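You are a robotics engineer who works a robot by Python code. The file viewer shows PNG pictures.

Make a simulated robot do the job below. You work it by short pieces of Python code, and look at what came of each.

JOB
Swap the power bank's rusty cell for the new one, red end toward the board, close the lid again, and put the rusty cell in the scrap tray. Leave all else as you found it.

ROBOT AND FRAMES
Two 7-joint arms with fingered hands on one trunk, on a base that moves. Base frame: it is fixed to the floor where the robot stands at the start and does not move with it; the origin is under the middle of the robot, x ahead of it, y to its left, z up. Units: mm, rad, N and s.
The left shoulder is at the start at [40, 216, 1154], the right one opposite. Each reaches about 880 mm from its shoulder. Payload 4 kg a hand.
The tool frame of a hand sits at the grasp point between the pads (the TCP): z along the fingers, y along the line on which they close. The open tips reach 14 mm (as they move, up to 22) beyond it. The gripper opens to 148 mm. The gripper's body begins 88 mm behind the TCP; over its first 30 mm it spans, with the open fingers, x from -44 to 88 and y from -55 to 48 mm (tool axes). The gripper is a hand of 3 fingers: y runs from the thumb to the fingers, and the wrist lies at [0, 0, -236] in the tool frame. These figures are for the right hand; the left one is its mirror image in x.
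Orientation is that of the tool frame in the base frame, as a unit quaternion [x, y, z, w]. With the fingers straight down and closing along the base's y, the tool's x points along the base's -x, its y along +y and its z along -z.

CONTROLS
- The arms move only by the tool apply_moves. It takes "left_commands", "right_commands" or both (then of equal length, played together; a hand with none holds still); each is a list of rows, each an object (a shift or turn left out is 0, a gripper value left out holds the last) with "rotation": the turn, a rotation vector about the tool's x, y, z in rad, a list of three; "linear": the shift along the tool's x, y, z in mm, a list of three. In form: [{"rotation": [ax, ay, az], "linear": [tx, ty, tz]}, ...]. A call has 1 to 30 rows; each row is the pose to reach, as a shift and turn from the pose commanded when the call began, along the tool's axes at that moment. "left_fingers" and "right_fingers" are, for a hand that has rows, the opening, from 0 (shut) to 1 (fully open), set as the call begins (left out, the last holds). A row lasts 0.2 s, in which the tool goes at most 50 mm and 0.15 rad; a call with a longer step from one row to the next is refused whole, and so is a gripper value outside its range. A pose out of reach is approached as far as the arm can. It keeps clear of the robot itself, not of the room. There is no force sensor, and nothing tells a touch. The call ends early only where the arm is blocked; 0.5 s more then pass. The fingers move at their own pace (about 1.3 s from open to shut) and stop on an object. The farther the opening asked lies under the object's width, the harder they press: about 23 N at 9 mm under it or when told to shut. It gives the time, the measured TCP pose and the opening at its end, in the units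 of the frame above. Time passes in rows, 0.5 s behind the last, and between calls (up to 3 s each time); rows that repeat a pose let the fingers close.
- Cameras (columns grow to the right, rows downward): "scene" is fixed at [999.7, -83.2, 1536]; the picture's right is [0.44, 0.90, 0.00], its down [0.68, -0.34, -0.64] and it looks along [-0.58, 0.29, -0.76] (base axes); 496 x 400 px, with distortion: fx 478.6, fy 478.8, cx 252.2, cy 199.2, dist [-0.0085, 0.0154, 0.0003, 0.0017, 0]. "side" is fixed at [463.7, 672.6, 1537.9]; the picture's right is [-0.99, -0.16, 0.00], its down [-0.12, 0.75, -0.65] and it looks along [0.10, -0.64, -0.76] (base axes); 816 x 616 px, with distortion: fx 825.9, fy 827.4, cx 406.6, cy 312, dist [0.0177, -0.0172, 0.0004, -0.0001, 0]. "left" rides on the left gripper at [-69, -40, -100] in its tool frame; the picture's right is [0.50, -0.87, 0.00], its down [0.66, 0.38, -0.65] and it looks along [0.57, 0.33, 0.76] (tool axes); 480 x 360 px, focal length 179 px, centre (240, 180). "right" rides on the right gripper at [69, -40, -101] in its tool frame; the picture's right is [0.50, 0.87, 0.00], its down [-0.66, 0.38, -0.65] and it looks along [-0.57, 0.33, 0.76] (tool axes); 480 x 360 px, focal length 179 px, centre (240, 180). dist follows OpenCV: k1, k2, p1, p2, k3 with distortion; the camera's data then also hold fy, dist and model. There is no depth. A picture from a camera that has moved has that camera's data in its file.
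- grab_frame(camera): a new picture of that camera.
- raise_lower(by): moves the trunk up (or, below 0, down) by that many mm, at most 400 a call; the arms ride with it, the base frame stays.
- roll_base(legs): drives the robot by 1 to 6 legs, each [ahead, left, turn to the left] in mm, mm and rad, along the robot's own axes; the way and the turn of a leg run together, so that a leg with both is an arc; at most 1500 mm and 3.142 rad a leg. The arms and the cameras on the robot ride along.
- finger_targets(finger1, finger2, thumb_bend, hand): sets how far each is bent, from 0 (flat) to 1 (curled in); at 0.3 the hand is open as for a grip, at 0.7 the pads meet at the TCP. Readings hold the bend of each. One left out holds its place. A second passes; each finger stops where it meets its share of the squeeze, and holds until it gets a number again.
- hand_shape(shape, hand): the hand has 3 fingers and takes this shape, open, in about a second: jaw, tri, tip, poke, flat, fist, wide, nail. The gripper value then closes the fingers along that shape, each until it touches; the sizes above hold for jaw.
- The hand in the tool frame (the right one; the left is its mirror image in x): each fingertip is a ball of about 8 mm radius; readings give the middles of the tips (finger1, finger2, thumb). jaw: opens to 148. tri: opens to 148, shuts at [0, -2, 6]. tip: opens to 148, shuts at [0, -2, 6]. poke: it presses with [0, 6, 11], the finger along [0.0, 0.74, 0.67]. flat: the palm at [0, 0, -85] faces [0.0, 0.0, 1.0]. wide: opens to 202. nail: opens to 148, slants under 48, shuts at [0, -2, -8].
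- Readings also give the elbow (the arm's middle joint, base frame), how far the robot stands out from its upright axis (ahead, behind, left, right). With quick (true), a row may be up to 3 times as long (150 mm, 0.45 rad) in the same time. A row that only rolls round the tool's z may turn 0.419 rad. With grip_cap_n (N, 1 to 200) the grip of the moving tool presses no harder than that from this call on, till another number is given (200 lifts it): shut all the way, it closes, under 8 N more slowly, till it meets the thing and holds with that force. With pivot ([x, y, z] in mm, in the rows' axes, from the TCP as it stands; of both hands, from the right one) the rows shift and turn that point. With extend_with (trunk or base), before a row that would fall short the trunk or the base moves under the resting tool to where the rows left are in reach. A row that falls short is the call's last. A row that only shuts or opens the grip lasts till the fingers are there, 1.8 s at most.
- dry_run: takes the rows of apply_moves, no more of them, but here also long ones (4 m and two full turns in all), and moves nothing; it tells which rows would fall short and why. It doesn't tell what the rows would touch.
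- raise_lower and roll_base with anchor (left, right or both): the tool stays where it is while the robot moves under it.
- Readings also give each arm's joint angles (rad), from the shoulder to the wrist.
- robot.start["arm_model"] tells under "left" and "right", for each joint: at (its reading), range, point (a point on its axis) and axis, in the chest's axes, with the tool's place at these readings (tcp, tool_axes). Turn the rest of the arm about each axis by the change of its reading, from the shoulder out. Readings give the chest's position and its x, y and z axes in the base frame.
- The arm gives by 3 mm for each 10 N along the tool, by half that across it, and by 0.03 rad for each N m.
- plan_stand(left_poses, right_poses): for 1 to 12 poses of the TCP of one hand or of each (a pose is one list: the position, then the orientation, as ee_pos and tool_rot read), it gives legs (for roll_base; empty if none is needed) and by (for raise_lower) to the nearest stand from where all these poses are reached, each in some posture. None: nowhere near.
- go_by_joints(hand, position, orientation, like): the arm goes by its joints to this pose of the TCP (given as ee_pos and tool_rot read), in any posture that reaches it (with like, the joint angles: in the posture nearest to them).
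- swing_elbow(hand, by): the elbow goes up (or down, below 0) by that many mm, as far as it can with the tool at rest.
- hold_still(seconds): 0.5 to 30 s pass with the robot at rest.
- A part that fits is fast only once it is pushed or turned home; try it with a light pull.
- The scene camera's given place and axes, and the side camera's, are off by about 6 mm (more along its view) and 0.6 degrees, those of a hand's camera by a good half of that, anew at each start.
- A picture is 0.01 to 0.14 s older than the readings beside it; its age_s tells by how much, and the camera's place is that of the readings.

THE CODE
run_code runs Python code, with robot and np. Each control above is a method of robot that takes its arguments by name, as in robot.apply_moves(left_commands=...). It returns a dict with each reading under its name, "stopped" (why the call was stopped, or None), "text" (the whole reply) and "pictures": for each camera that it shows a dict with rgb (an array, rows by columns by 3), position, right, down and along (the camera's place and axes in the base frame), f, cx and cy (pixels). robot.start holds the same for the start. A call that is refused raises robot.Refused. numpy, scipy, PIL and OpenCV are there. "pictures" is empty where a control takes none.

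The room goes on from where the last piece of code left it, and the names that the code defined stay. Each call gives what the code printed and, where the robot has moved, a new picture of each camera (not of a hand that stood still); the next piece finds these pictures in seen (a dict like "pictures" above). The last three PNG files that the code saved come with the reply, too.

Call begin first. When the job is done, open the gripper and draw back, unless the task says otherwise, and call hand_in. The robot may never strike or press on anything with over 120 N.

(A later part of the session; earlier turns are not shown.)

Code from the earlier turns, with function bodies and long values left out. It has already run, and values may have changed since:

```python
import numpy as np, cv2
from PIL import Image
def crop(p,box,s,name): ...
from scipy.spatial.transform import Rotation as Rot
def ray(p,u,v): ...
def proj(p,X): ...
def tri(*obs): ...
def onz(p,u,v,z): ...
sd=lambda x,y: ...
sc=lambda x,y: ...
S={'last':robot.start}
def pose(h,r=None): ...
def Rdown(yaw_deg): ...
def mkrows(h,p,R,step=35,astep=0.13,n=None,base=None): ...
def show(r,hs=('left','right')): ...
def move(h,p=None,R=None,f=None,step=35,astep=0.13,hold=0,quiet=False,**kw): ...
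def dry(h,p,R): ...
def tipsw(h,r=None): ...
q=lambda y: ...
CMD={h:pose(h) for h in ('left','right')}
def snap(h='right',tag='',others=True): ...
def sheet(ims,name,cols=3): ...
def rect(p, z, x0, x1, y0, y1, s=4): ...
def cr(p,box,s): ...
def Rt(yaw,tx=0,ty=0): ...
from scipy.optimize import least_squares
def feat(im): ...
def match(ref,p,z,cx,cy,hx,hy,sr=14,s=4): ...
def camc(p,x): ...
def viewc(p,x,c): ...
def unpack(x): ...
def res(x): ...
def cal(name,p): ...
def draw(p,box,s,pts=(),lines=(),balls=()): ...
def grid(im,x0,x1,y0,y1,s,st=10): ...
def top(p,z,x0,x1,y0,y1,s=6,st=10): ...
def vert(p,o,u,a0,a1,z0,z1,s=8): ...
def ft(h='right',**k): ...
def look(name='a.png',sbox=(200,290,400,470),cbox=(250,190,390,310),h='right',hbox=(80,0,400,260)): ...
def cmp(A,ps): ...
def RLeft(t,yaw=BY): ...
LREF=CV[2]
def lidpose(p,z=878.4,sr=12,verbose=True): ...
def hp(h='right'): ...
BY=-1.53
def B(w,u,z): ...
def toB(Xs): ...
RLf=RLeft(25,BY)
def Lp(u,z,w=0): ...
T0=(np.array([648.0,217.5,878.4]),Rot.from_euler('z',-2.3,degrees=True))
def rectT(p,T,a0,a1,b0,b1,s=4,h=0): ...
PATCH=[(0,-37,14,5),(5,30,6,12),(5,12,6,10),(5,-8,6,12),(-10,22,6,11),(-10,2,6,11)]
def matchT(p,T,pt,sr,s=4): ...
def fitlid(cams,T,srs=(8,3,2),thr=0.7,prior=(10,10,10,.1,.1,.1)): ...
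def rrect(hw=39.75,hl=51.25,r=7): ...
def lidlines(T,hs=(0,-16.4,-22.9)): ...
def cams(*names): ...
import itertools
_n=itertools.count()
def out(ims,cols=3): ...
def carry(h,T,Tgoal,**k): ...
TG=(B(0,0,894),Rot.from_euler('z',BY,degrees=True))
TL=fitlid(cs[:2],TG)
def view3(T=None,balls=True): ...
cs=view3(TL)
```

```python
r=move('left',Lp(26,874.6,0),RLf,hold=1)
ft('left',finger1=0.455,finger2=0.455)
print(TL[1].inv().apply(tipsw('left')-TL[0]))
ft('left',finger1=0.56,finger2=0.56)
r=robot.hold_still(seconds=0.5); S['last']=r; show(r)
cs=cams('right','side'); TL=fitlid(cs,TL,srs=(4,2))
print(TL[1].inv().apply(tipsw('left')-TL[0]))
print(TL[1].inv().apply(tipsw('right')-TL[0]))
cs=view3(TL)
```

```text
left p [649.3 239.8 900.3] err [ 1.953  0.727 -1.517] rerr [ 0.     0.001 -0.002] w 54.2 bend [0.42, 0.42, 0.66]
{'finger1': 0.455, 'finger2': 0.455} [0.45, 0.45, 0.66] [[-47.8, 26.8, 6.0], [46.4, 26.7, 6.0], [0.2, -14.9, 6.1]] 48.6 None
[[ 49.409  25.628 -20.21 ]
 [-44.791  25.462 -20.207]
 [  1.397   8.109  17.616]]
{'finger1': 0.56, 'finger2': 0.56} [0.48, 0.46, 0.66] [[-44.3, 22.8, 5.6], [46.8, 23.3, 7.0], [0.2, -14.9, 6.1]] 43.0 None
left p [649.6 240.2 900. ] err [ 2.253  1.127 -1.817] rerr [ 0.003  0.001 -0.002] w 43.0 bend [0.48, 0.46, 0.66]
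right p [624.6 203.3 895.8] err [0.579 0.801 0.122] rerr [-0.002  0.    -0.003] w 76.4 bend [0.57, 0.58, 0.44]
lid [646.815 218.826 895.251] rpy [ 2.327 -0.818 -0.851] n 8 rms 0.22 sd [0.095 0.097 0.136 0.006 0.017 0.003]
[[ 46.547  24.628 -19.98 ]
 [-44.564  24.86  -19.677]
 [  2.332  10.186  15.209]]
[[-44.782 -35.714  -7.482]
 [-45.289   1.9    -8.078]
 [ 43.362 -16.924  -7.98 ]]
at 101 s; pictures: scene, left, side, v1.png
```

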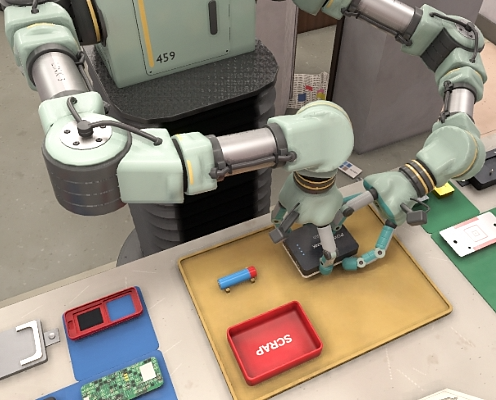

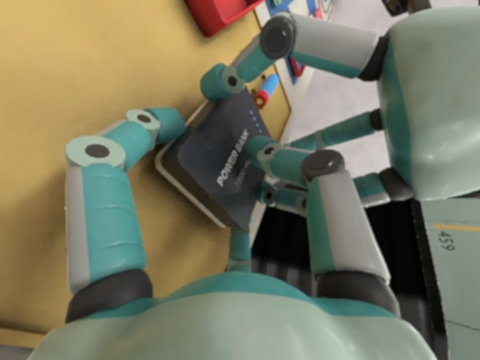

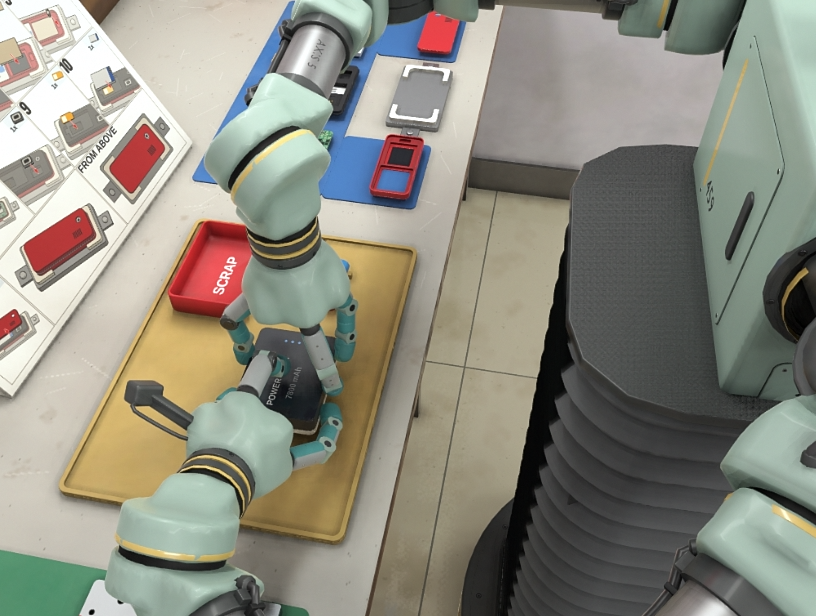

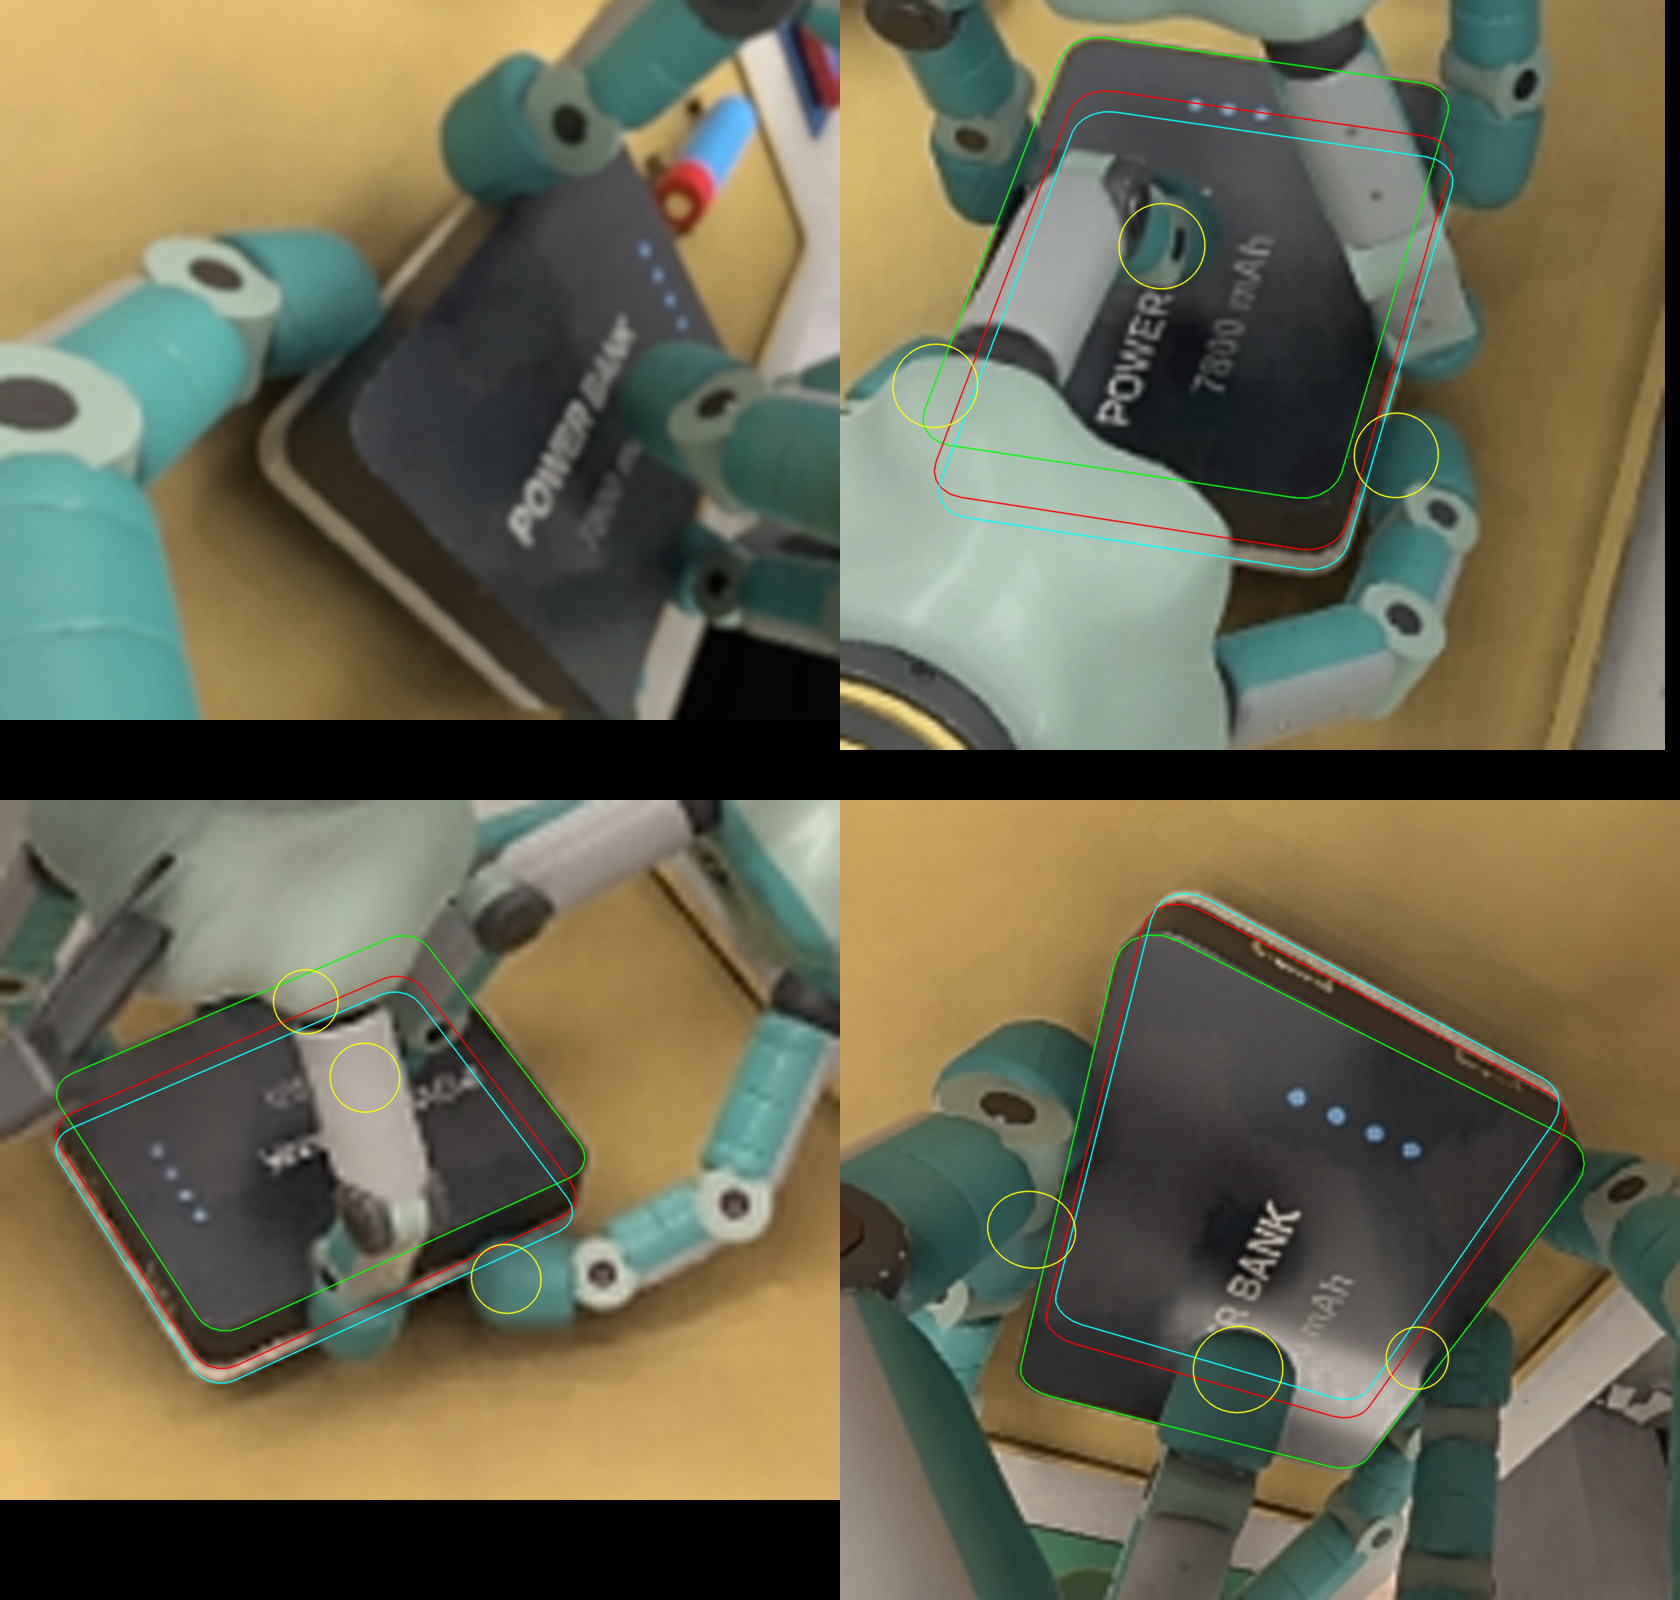

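```python
ft('left',thumb_bend=0.61)
ft('left',finger1=0.57,finger2=0.57)
pL=CMD['left'][0].copy(); pR=CMD['right'][0].copy()
def state():
    global TL
    cs=cams('right','side','scene','left'); TL=fitlid(cs[:2],TL,srs=(6,3,2))
    print('L',TL[1].inv().apply(tipsw('left')-TL[0]).round(1).tolist(),'z',tipsw('left')[:,2]); print('R',TL[1].inv().apply(tipsw('right')-TL[0]).round(1).tolist())
    return [cr(cs[3],(110,60,280,230),4),cr(cs[2],(275,210,385,295),6),cr(cs[0],(130,50,300,220),4)]
ims=[]
r=move('left',pL+[0,0,-4],step=1.5,hold=1); ims+=state()
r=move('right',pR+[0,0,3],step=1,hold=1); ims+=state()
out(ims,3)
```

```text
{'thumb_bend': 0.61} [0.48, 0.46, 0.61] [[-44.3, 22.8, 5.6], [46.8, 23.3, 7.0], [-0.3, -24.2, 6.5]] 49.1 None
{'finger1': 0.57, 'finger2': 0.57} [0.47, 0.46, 0.61] [[-45.4, 24.1, 6.9], [46.0, 23.2, 6.7], [-0.3, -24.2, 6.5]] 49.8 None
left p [649.2 239.9 897.3] err [ 1.853  0.827 -0.517] rerr [ 0.003  0.001 -0.002] w 49.0 bend [0.48, 0.46, 0.61]
lid [647.45  218.422 894.122] rpy [ 0.967 -0.372 -1.309] n 9 rms 0.25 sd [0.106 0.092 0.114 0.006 0.016 0.004]
L [[45.2, 24.0, -20.5], [-44.9, 25.2, -20.8], [1.6, 5.7, 22.2]] z [874.293 873.482 916.44 ]
R [[-45.1, -36.6, -6.8], [-44.6, 1.4, -6.1], [43.9, -17.6, -5.8]]
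right p [624.  201.5 898.8] err [-0.021 -0.999  0.122] rerr [-0.006  0.005 -0.005] w 76.4 bend [0.57, 0.58, 0.43]
lid [646.773 217.724 896.342] rpy [-0.115 -0.799 -1.324] n 8 rms 0.22 sd [0.094 0.095 0.125 0.006 0.017 0.003]
L [[45.4, 24.3, -21.4], [-45.3, 24.6, -21.2], [2.4, 5.7, 20.3]] z [875.568 874.42  916.684]
R [[-45.1, -36.4, -6.9], [-44.7, 1.5, -5.6], [43.9, -17.4, -6.7]]
at 105 s; pictures: scene, left, side
```

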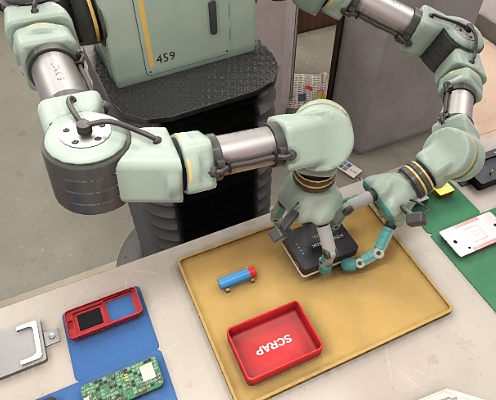

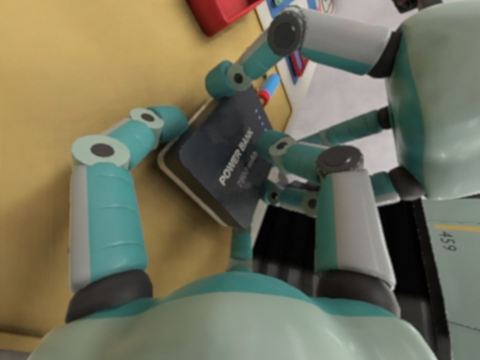

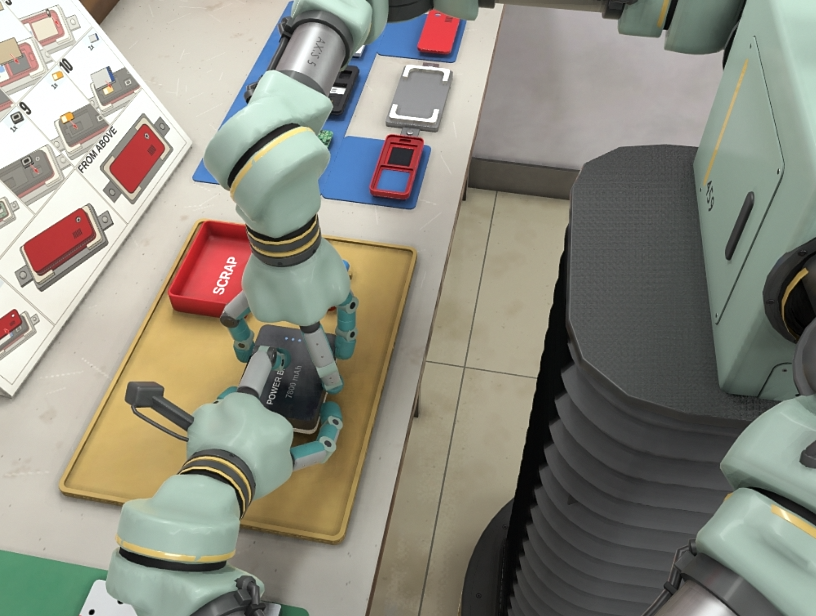

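```python
def out(ims,cols=3):
    n='v%d.png'%next(_n); sheet(ims,n,cols); im=Image.open(n)
    if max(im.size)>1900:
        k=1900/max(im.size); im.resize((int(im.width*k),int(im.height*k)),Image.LANCZOS).save(n)
ims=[]
r=move('right',pR+[0,0,6],step=1,hold=1); ims+=state()
r=move('right',pR+[0,0,9],step=1,hold=1); ims+=state()
out(ims,3)
```

```text
right p [622.5 201.3 900.6] err [-1.521 -1.199 -1.078] rerr [-0.008  0.003 -0.005] w 76.4 bend [0.57, 0.58, 0.43]
lid [646.212 218.506 898.585] rpy [-1.539  0.287 -2.027] n 8 rms 0.15 sd [0.082 0.09  0.117 0.006 0.016 0.003]
L [[46.9, 24.0, -21.9], [-44.5, 24.4, -22.7], [2.7, 4.8, 18.2]] z [875.824 875.456 916.64 ]
R [[-46.3, -37.3, -9.2], [-45.4, 0.1, -6.9], [42.2, -17.3, -5.9]]
right p [624.  202.1 904.4] err [-0.021 -0.399 -0.278] rerr [-0.008  0.003 -0.003] w 76.4 bend [0.57, 0.58, 0.43]
lid [646.636 218.415 900.093] rpy [-3.29   0.115 -1.938] n 9 rms 0.09 sd [0.064 0.091 0.105 0.006 0.015 0.003]
L [[44.8, 25.3, -21.0], [-46.5, 25.4, -21.5], [0.9, 5.2, 17.2]] z [877.604 877.247 916.94 ]
R [[-45.3, -36.2, -7.8], [-44.5, 1.1, -4.4], [43.2, -16.2, -4.2]]
at 107 s; pictures: scene, right, side, v3.png
```

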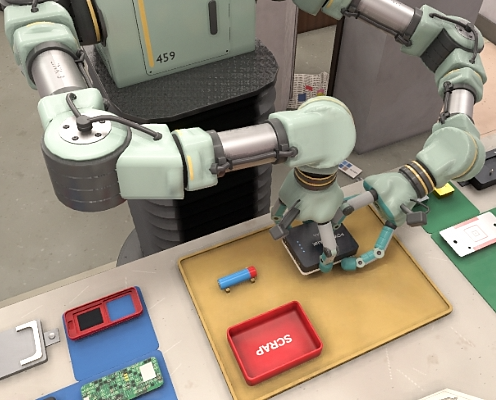

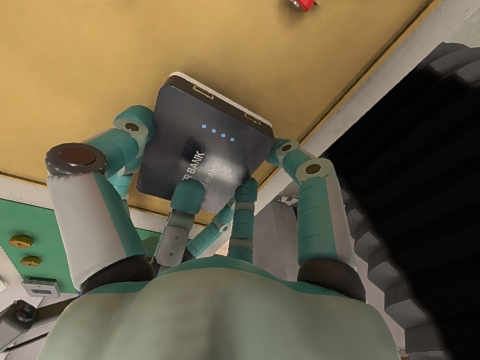

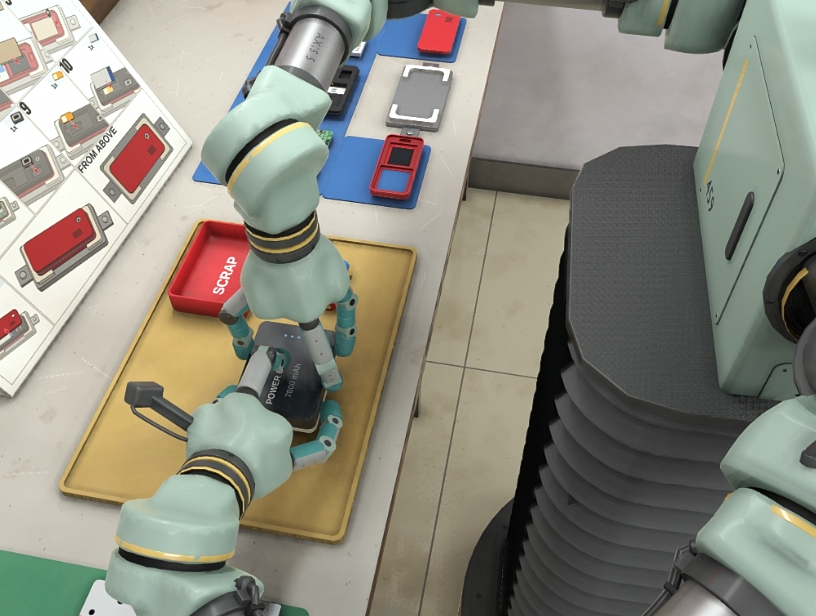

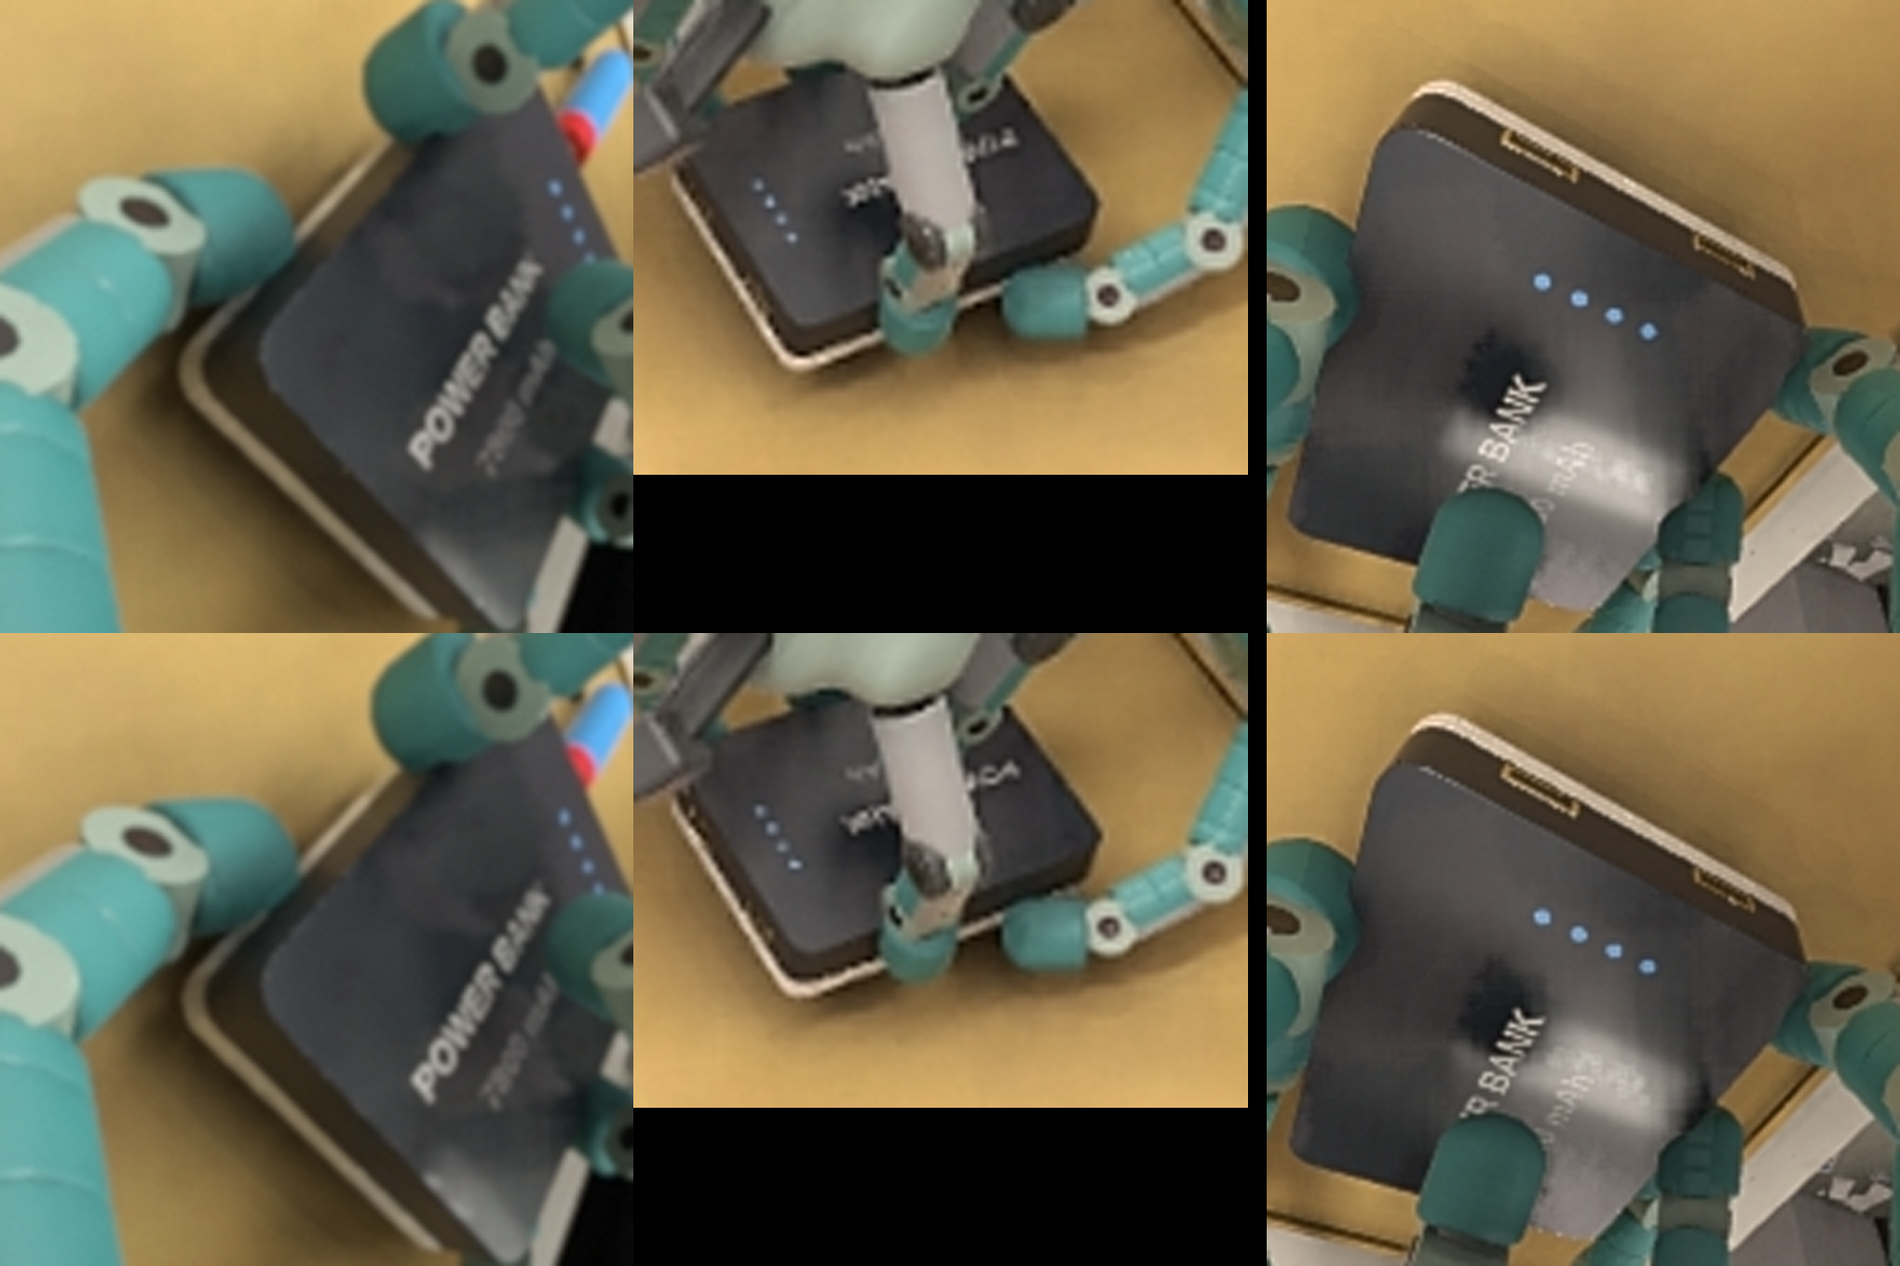

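```python
r=S['last']
for h in('left','right'): print(h,r[h+'_fingertips'],r[h+'_bend'])
show(r)
```

```text
left [[-44.3, 18.9, 7.2], [47.0, 19.5, 6.9], [-0.3, -24.2, 6.5]] [0.49, 0.47, 0.61]
right [[19.8, 22.5, 11.0], [-17.7, 21.7, 10.8], [-0.4, -65.6, 3.0]] [0.57, 0.58, 0.43]
left p [647.9 240.7 897.8] err [ 0.553  1.627 -0.017] rerr [ 0.003  0.001 -0.002] w 46.4 bend [0.49, 0.47, 0.61]
right p [624.  202.1 904.4] err [-0.021 -0.399 -0.278] rerr [-0.008  0.003 -0.003] w 76.4 bend [0.57, 0.58, 0.43]
at 107 s; pictures: none, as the robot has not moved
```

```python
ims=[]
r=move('left',pL+[0,0,-7],step=3,hold=0); ims+=state()
for h in('left','right'): print(h,r[h+'_fingertips'],r[h+'_bend'])
out(ims,3)
```

```text
left p [647.6 239.8 896.6] err [0.253 0.727 1.783] rerr [ 0.     0.001 -0.002] w 46.2 bend [0.49, 0.47, 0.61]
lid [646.624 218.534 899.381] rpy [-4.763 -0.517 -2.202] n 8 rms 0.18 sd [0.087 0.11  0.121 0.008 0.017 0.003]
L [[44.3, 24.7, -20.5], [-46.4, 23.6, -21.0], [0.8, 3.8, 16.8]] z [877.259 876.112 915.784]
R [[-45.4, -36.3, -7.9], [-44.7, 0.9, -3.6], [43.0, -15.9, -4.8]]
left [[-44.4, 18.0, 7.1], [46.3, 19.0, 7.8], [-0.3, -24.2, 6.5]] [0.49, 0.47, 0.61]
right [[19.8, 22.5, 11.0], [-17.7, 21.7, 10.8], [-0.4, -65.6, 3.0]] [0.57, 0.58, 0.44]
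at 107 s; pictures: scene, side, v4.png
```

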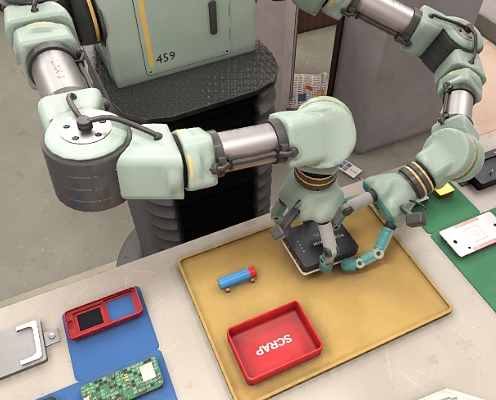

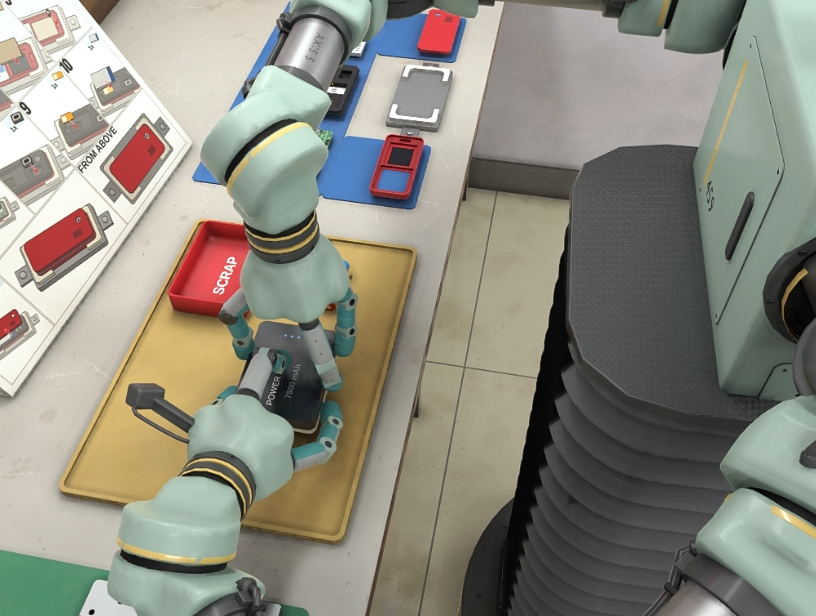

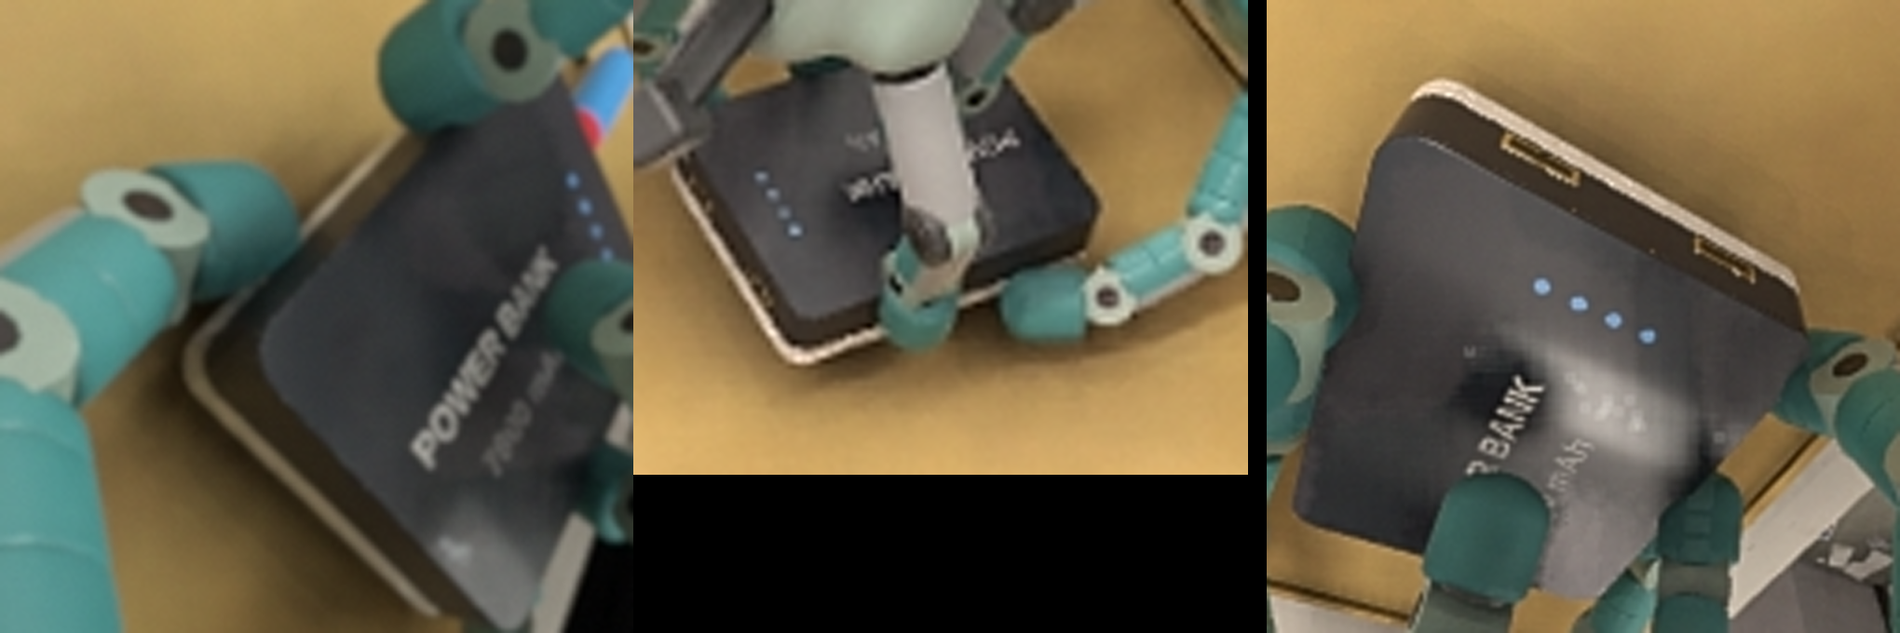

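```python
r=move('left',pL+[0,0,-2],step=2,hold=0)
r=move('right',pR+[0,0,4],step=2,hold=1)
ft('left',finger1=0.40,finger2=0.40)
r=move('left',Lp(110,890),RLf,step=12,hold=1)
cs=cams('right','side'); TL=fitlid(cs,TL,srs=(8,3,2))
TG=(B(0,0,884),Rot.from_euler('z',BY,degrees=True))
r=carry('right',TL,TG,step=3,astep=0.02,hold=1)
cs=cams('right','side'); TL=fitlid(cs,TG,srs=(4,2))
r=move('right',CMD['right'][0]+[0,0,878.0-TL[0][2]],step=1.5,hold=2)
cs=cams('right','side'); TL=fitlid(cs,(TL[0]-[0,0,5],TL[1]),srs=(4,2))
```

```text
left p [647.7 240.7 899.7] err [ 0.353  1.627 -0.117] rerr [ 0.003  0.001 -0.002] w 46.5 bend [0.49, 0.47, 0.61]
right p [623.9 202.6 900.2] err [-0.121  0.101  0.522] rerr [-0.003  0.005 -0.004] w 76.4 bend [0.57, 0.58, 0.44]
{'finger1': 0.4, 'finger2': 0.4} [0.4, 0.4, 0.61] [[-56.2, 32.1, 5.8], [56.1, 30.4, 6.0], [-0.3, -24.2, 6.5]] 63.8 None
left p [649.3 324.2 918.7] err [-0.29   1.157  1.483] rerr [ 0.     0.004 -0.004] w 63.6 bend [0.4, 0.4, 0.61]
lid [646.455 219.351 898.435] rpy [-1.141 -0.534 -1.69 ] n 12 rms 0.09 sd [0.056 0.074 0.094 0.004 0.012 0.002]
right p [624.9 200.1 885.1] err [ 0.476 -1.559  0.002] rerr [-0.001  0.004 -0.005] w 76.4 bend [0.57, 0.58, 0.44]
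lid [646.891 217.116 882.498] rpy [ 0.401  0.163 -1.926] n 12 rms 0.25 sd [0.098 0.075 0.09  0.004 0.012 0.004]
right p [624.1 201.2 881.1] err [-0.324 -0.459  0.5  ] rerr [-0.001  0.004 -0.005] w 76.4 bend [0.57, 0.58, 0.44]
lid [648.356 218.266 878.667] rpy [ 0.049 -0.022 -1.869] n 12 rms 0.81 sd [0.14  0.087 0.102 0.005 0.013 0.006]
at 115 s; pictures: scene, right, left, side
```

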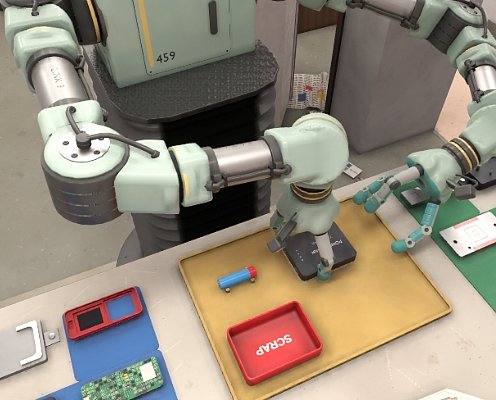

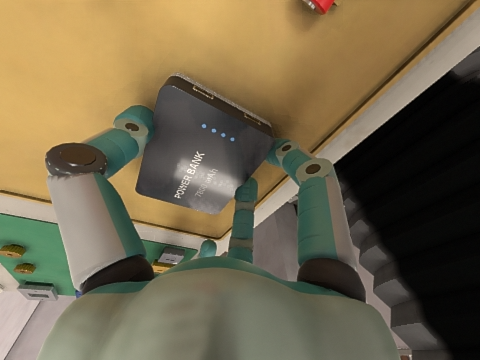

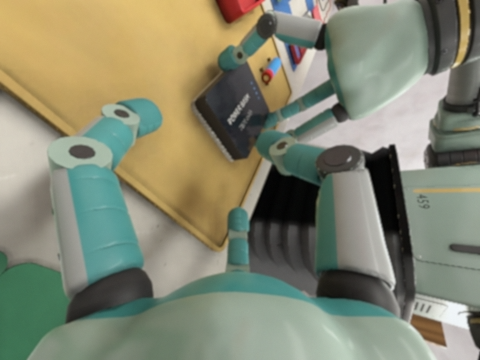

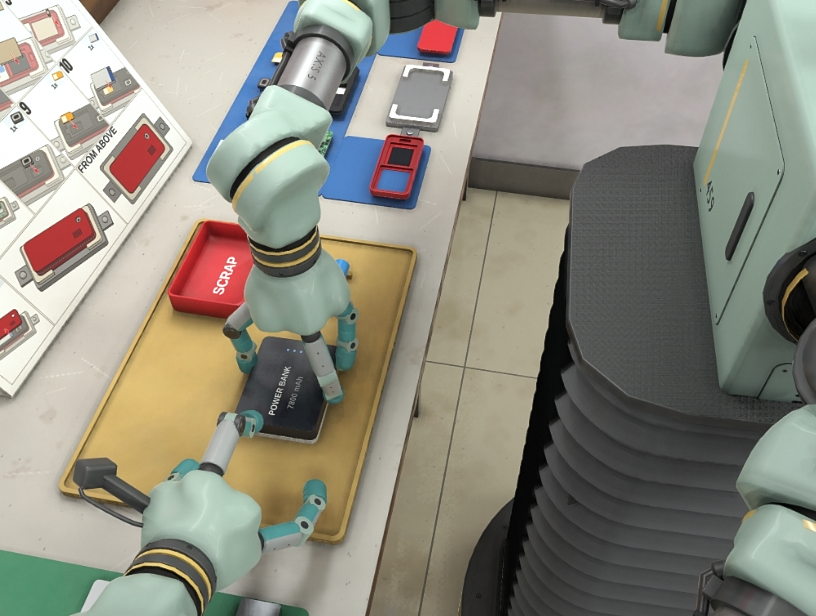

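```python
ft(finger1=0.53,finger2=0.53)
ft(thumb_bend=0.30)
print(toB(tipsw('right')))
cs=cams('right','side'); TL=fitlid(cs,T0,srs=(8,3,2),prior=(10,10,.3,.003,.003,.1))
BC=TL[0][:2].copy(); BY=TL[1].as_euler('xyz',degrees=True)[2]; print(BC,BY,toB(tipsw('right')))
Rz=lambda d:Rot.from_euler('z',d,degrees=True)
pg=B(-34,-26,895)-B(0,0,0)
for d in (45,90):
    dry('right',B(0,0,0)+Rz(d).apply(pg),Rdown(180+BY+d))
print(S['last']['right_joint angles'])
```

```text
{'finger1': 0.53, 'finger2': 0.53} [0.52, 0.5, 0.42] [[29.6, 24.9, 9.9], [-33.0, 28.6, 11.0], [-0.5, -72.3, 4.0]] 87.0 None
{'thumb_bend': 0.3} [0.53, 0.56, 0.33] [[27.2, 24.3, 10.8], [-23.2, 19.8, 11.0], [0.1, -87.1, 3.1]] 99.9 None
[[-48.197 -44.974 871.217]
 [-43.381   5.338 873.649]
 [ 63.644 -18.608 871.415]]
lid [650.013 220.469 878.855] rpy [-0.067  0.008 -8.278] n 12 rms 0.12 sd [0.061 0.08  0.094 0.003 0.003 0.003]
[650.013 220.469] -8.278234748519665 [[-45.489 -52.638 871.217]
 [-46.619  -2.109 873.649]
 [ 62.479 -13.313 871.415]]
every row is in reach
right fingertips at the last pose, as now bent (base frame): [[635.0, 142.0, 885.0], [608.0, 185.0, 885.0], [708.0, 231.0, 892.0]]
every row is in reach
right fingertips at the last pose, as now bent (base frame): [[695.0, 155.0, 885.0], [645.0, 166.0, 885.0], [683.0, 269.0, 893.0]]
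[1.562, 0.133, -1.669, 1.614, -2.019, 1.698, 0.984]
at 118 s; pictures: scene, right, side
```

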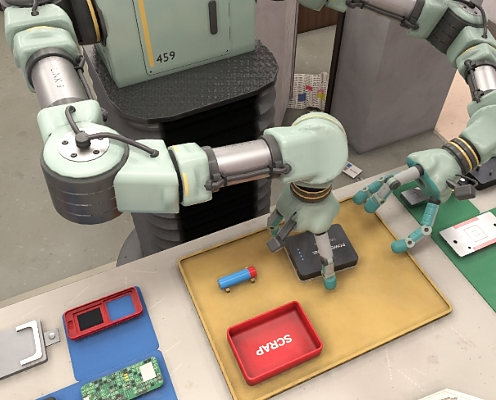

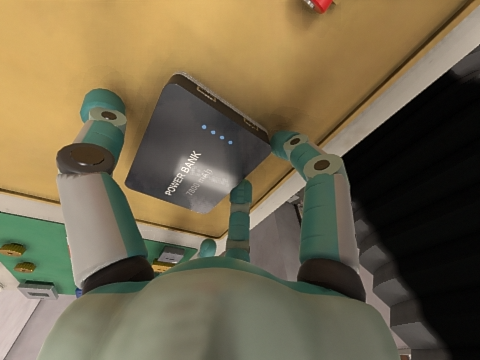

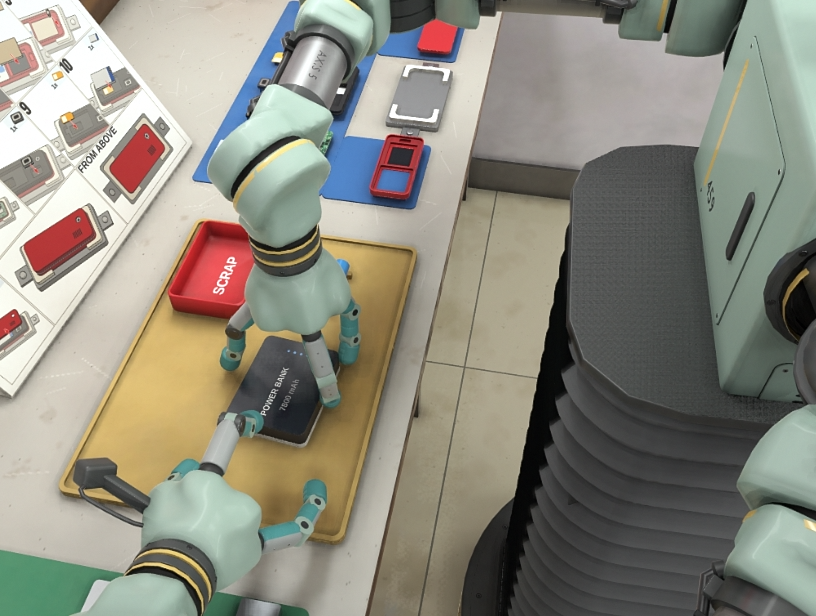

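```python
ft(finger1=0.44,finger2=0.44)
r=robot.hold_still(seconds=0.7); S['last']=r; print(r['right_fingertips'])
r=move('right',CMD['right'][0]+[0,0,35],step=8,hold=1); print(r['right_fingertips'])
cs=cams('right','side'); TL=fitlid(cs,TL,srs=(8,3,2),prior=(10,10,.3,.003,.003,.1))
BC=TL[0][:2].copy(); BY=TL[1].as_euler('xyz',degrees=True)[2]; print(BC,BY,toB(tipsw('right')))
```

```text
{'finger1': 0.44, 'finger2': 0.44} [0.44, 0.44, 0.3] [[48.9, 27.9, 5.6], [-48.7, 27.6, 6.1], [-0.4, -85.1, 5.3]] 109.0 None
[[48.9, 27.9, 5.6], [-48.7, 27.6, 6.1], [0.1, -83.0, 6.2]]
right p [623.5 201.3 916.9] err [-0.924 -0.359  1.3  ] rerr [ 0.001  0.003 -0.005] w 107.7 bend [0.44, 0.44, 0.3]
[[48.9, 27.9, 5.6], [-48.7, 27.6, 6.1], [0.6, -84.8, 6.0]]
lid [650.422 220.059 878.321] rpy [-0.111  0.01  -8.313] n 12 rms 0.12 sd [0.067 0.08  0.112 0.003 0.003 0.003]
[650.422 220.059] -8.312591193449364 [[-46.596 -73.922 910.719]
 [-57.192  22.967 915.868]
 [ 59.58  -12.952 904.108]]
at 121 s; pictures: scene, right, side
```

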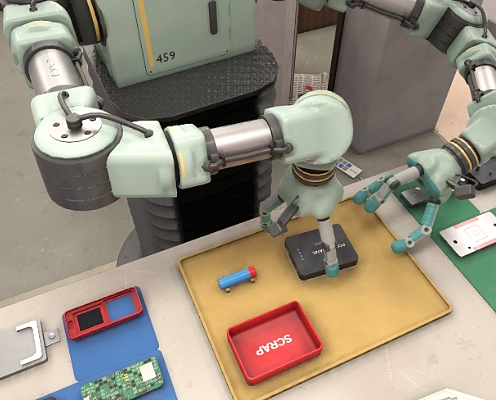

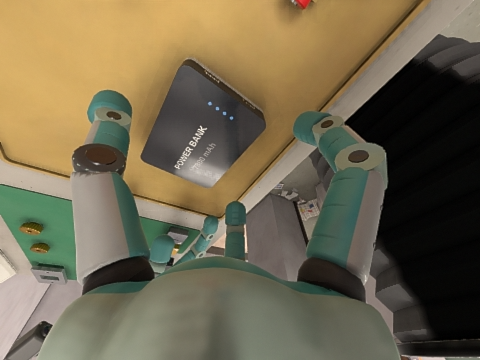

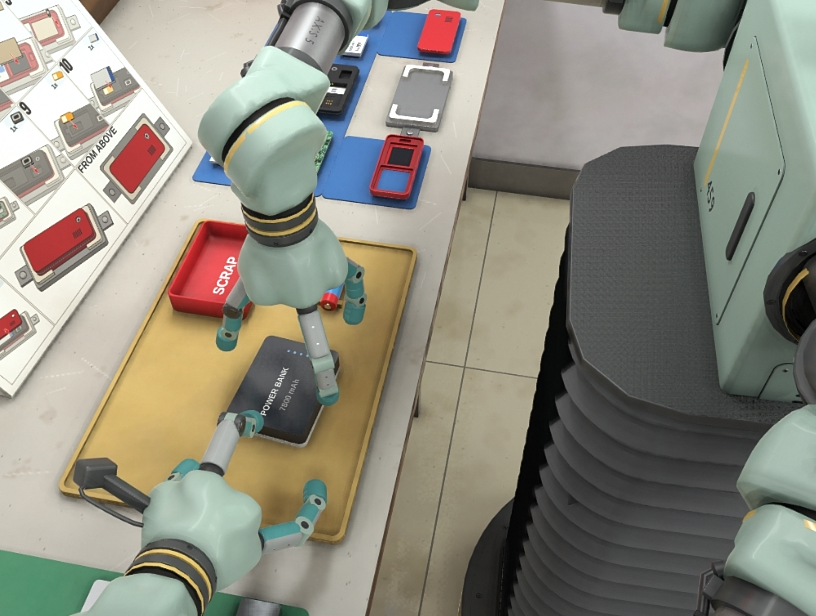

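```python
r=move('left',Lp(170,915),RLf,step=20,hold=0)
RL=Rdown(180+BY)
ft(finger1=0.545,finger2=0.545,thumb_bend=0.26)
GL=B(-35,-23.5,878.0)
r=move('right',GL+[0,0,22],RL,step=10,astep=0.05,hold=1); print(toB(tipsw('right')))
r=move('right',GL+[0.5,0.5,-0.5],RL,step=5,hold=1); print(toB(tipsw('right')))
ft(finger1=0.59,finger2=0.59,thumb_bend=0.295)
print(toB(tipsw('right')))
ft(finger1=0.70,finger2=0.70,thumb_bend=0.48)
r=robot.hold_still(seconds=0.5); S['last']=r
r=move('right',CMD['right'][0]+[0,0,16],step=2.5,hold=2); print(r['right_fingertips'])
cs=cams('right','side'); TL=fitlid(cs,(B(-10,0,893),Rz(BY)),srs=(8,3,2))
print(TL[1].inv().apply(tipsw('right')-TL[0]))
```

```text
left p [676.7 383.  941.7] err [ 1.848  0.245 -0.517] rerr [ 0.     0.004 -0.004] w 63.6 bend [0.4, 0.4, 0.61]
{'finger1': 0.545, 'finger2': 0.545, 'thumb_bend': 0.26} [0.54, 0.54, 0.31] [[32.8, 18.5, 6.1], [-32.6, 18.8, 5.7], [-0.1, -89.9, 3.8]] 99.0 None
right p [611.9 202.2 900.3] err [-0.492  0.334  0.3  ] rerr [-0.002  0.006  0.002] w 100.4 bend [0.54, 0.54, 0.3]
[[-53.997 -56.1   894.406]
 [-54.437   9.3   894.597]
 [ 55.749 -22.752 897.303]]
right p [612.1 203.2 877.3] err [-0.792  0.834 -0.2  ] rerr [-0.001  0.007  0.001] w 100.4 bend [0.54, 0.54, 0.3]
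[[-54.002 -55.046 871.392]
 [-54.343  10.355 871.668]
 [ 55.798 -21.868 874.165]]
{'finger1': 0.59, 'finger2': 0.59, 'thumb_bend': 0.295} [0.59, 0.59, 0.31] [[24.4, 14.6, 5.7], [-24.0, 14.0, 6.2], [0.9, -86.4, 4.5]] 89.5 None
[[-48.353 -46.184 872.949]
 [-47.788   2.215 872.351]
 [ 52.637 -22.617 873.401]]
{'finger1': 0.7, 'finger2': 0.7, 'thumb_bend': 0.48} [0.59, 0.59, 0.35] [[20.2, 14.5, 11.7], [-19.4, 15.4, 11.5], [-0.8, -76.4, 6.5]] 78.5 None
right p [612.  202.6 893.7] err [-0.892  0.234  0.2  ] rerr [-0.004  0.007 -0.001] w 78.4 bend [0.58, 0.58, 0.36]
[[20.3, 16.9, 11.9], [-18.7, 17.0, 12.3], [-0.1, -74.3, 6.5]]
lid [643.488 219.951 890.493] rpy [-1.117 -2.609 -8.495] n 12 rms 0.16 sd [0.072 0.078 0.108 0.006 0.013 0.003]
[[-45.846 -42.078  -7.224]
 [-46.074  -3.076  -7.038]
 [ 45.455 -21.438  -6.288]]
at 130 s; pictures: scene, right, left, side
```

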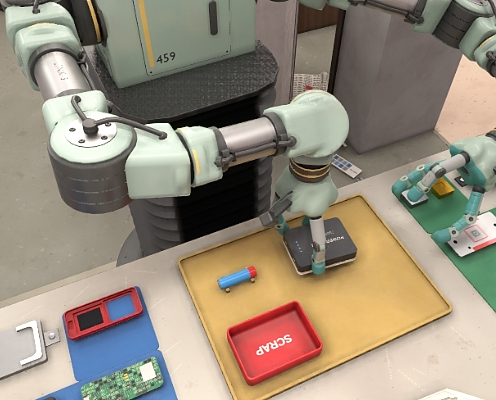

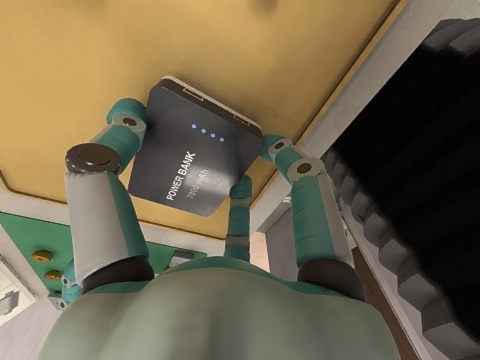

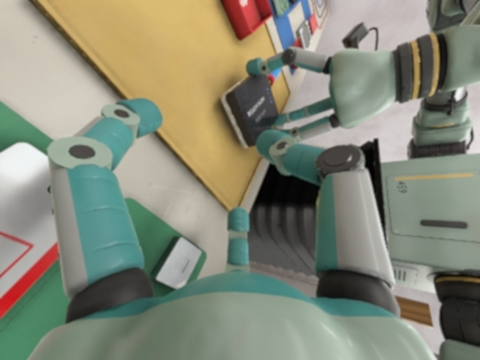

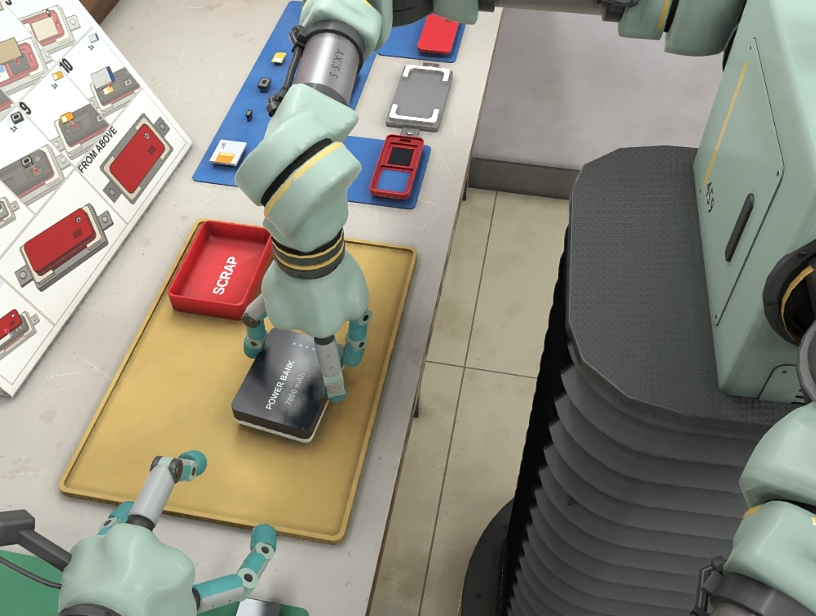

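```python
def carry_path(h,T,Tgoal,n,hold=1,**kw):
    p0,R0=CMD[h]; rv=(Tgoal[1]*T[1].inv()).as_rotvec(); rows=[]
    for i in range(1,n+1):
        s=i/n; dR=Rot.from_rotvec(rv*s); p=T[0]+(Tgoal[0]-T[0])*s+dR.apply(p0-T[0]); R=dR*R0
        rows.append({'linear':R0.inv().apply(p-p0).tolist(),'rotation':(R0.inv()*R).as_rotvec().tolist()})
    rows+=[rows[-1]]*hold
    r=robot.apply_moves(**{h+'_commands':rows},**kw); S['last']=r; CMD[h]=(p,R); show(r,(h,)); return r
TG=(TL[0]+[4,2,6],Rz(BY)); r=carry_path('right',TL,TG,4)
TG2=(np.array([660,228,896.]),Rz(88)); r=carry_path('right',TG,TG2,22,hold=2)
ft(finger1=0.72,finger2=0.72,thumb_bend=0.52)
r=robot.hold_still(seconds=1.0); S['last']=r; print(r['right_fingertips'],r['right_bend'])
cs=cams('right','side','scene'); TL=fitlid(cs[:2],TG2,srs=(8,3,2))
print(TL[1].inv().apply(tipsw('right')-TL[0]))
```

```text
right p [616.6 203.9 901.4] err [-0.501 -0.267  1.072] rerr [-0.004  0.003 -0.006] w 78.4 bend [0.58, 0.58, 0.36]
right p [680.8 198.1 899.8] err [-0.217 -1.653 -0.035] rerr [-0.005 -0.002 -0.001] w 78.4 bend [0.58, 0.58, 0.36]
{'finger1': 0.72, 'finger2': 0.72, 'thumb_bend': 0.52} [0.59, 0.59, 0.38] [[18.9, 17.3, 11.9], [-18.7, 17.0, 12.3], [-0.4, -73.6, 4.9]] 78.3 None
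[[18.9, 17.3, 11.9], [-18.7, 17.0, 12.3], [-0.4, -73.6, 4.9]] [0.59, 0.59, 0.38]
lid [659.183 227.105 896.94 ] rpy [-0.96  -1.621 87.694] n 11 rms 0.2 sd [0.093 0.079 0.141 0.014 0.006 0.003]
[[-46.304 -41.459  -7.965]
 [-46.235  -3.865  -7.107]
 [ 44.762 -21.681  -7.462]]
at 138 s; pictures: scene, right, side
```

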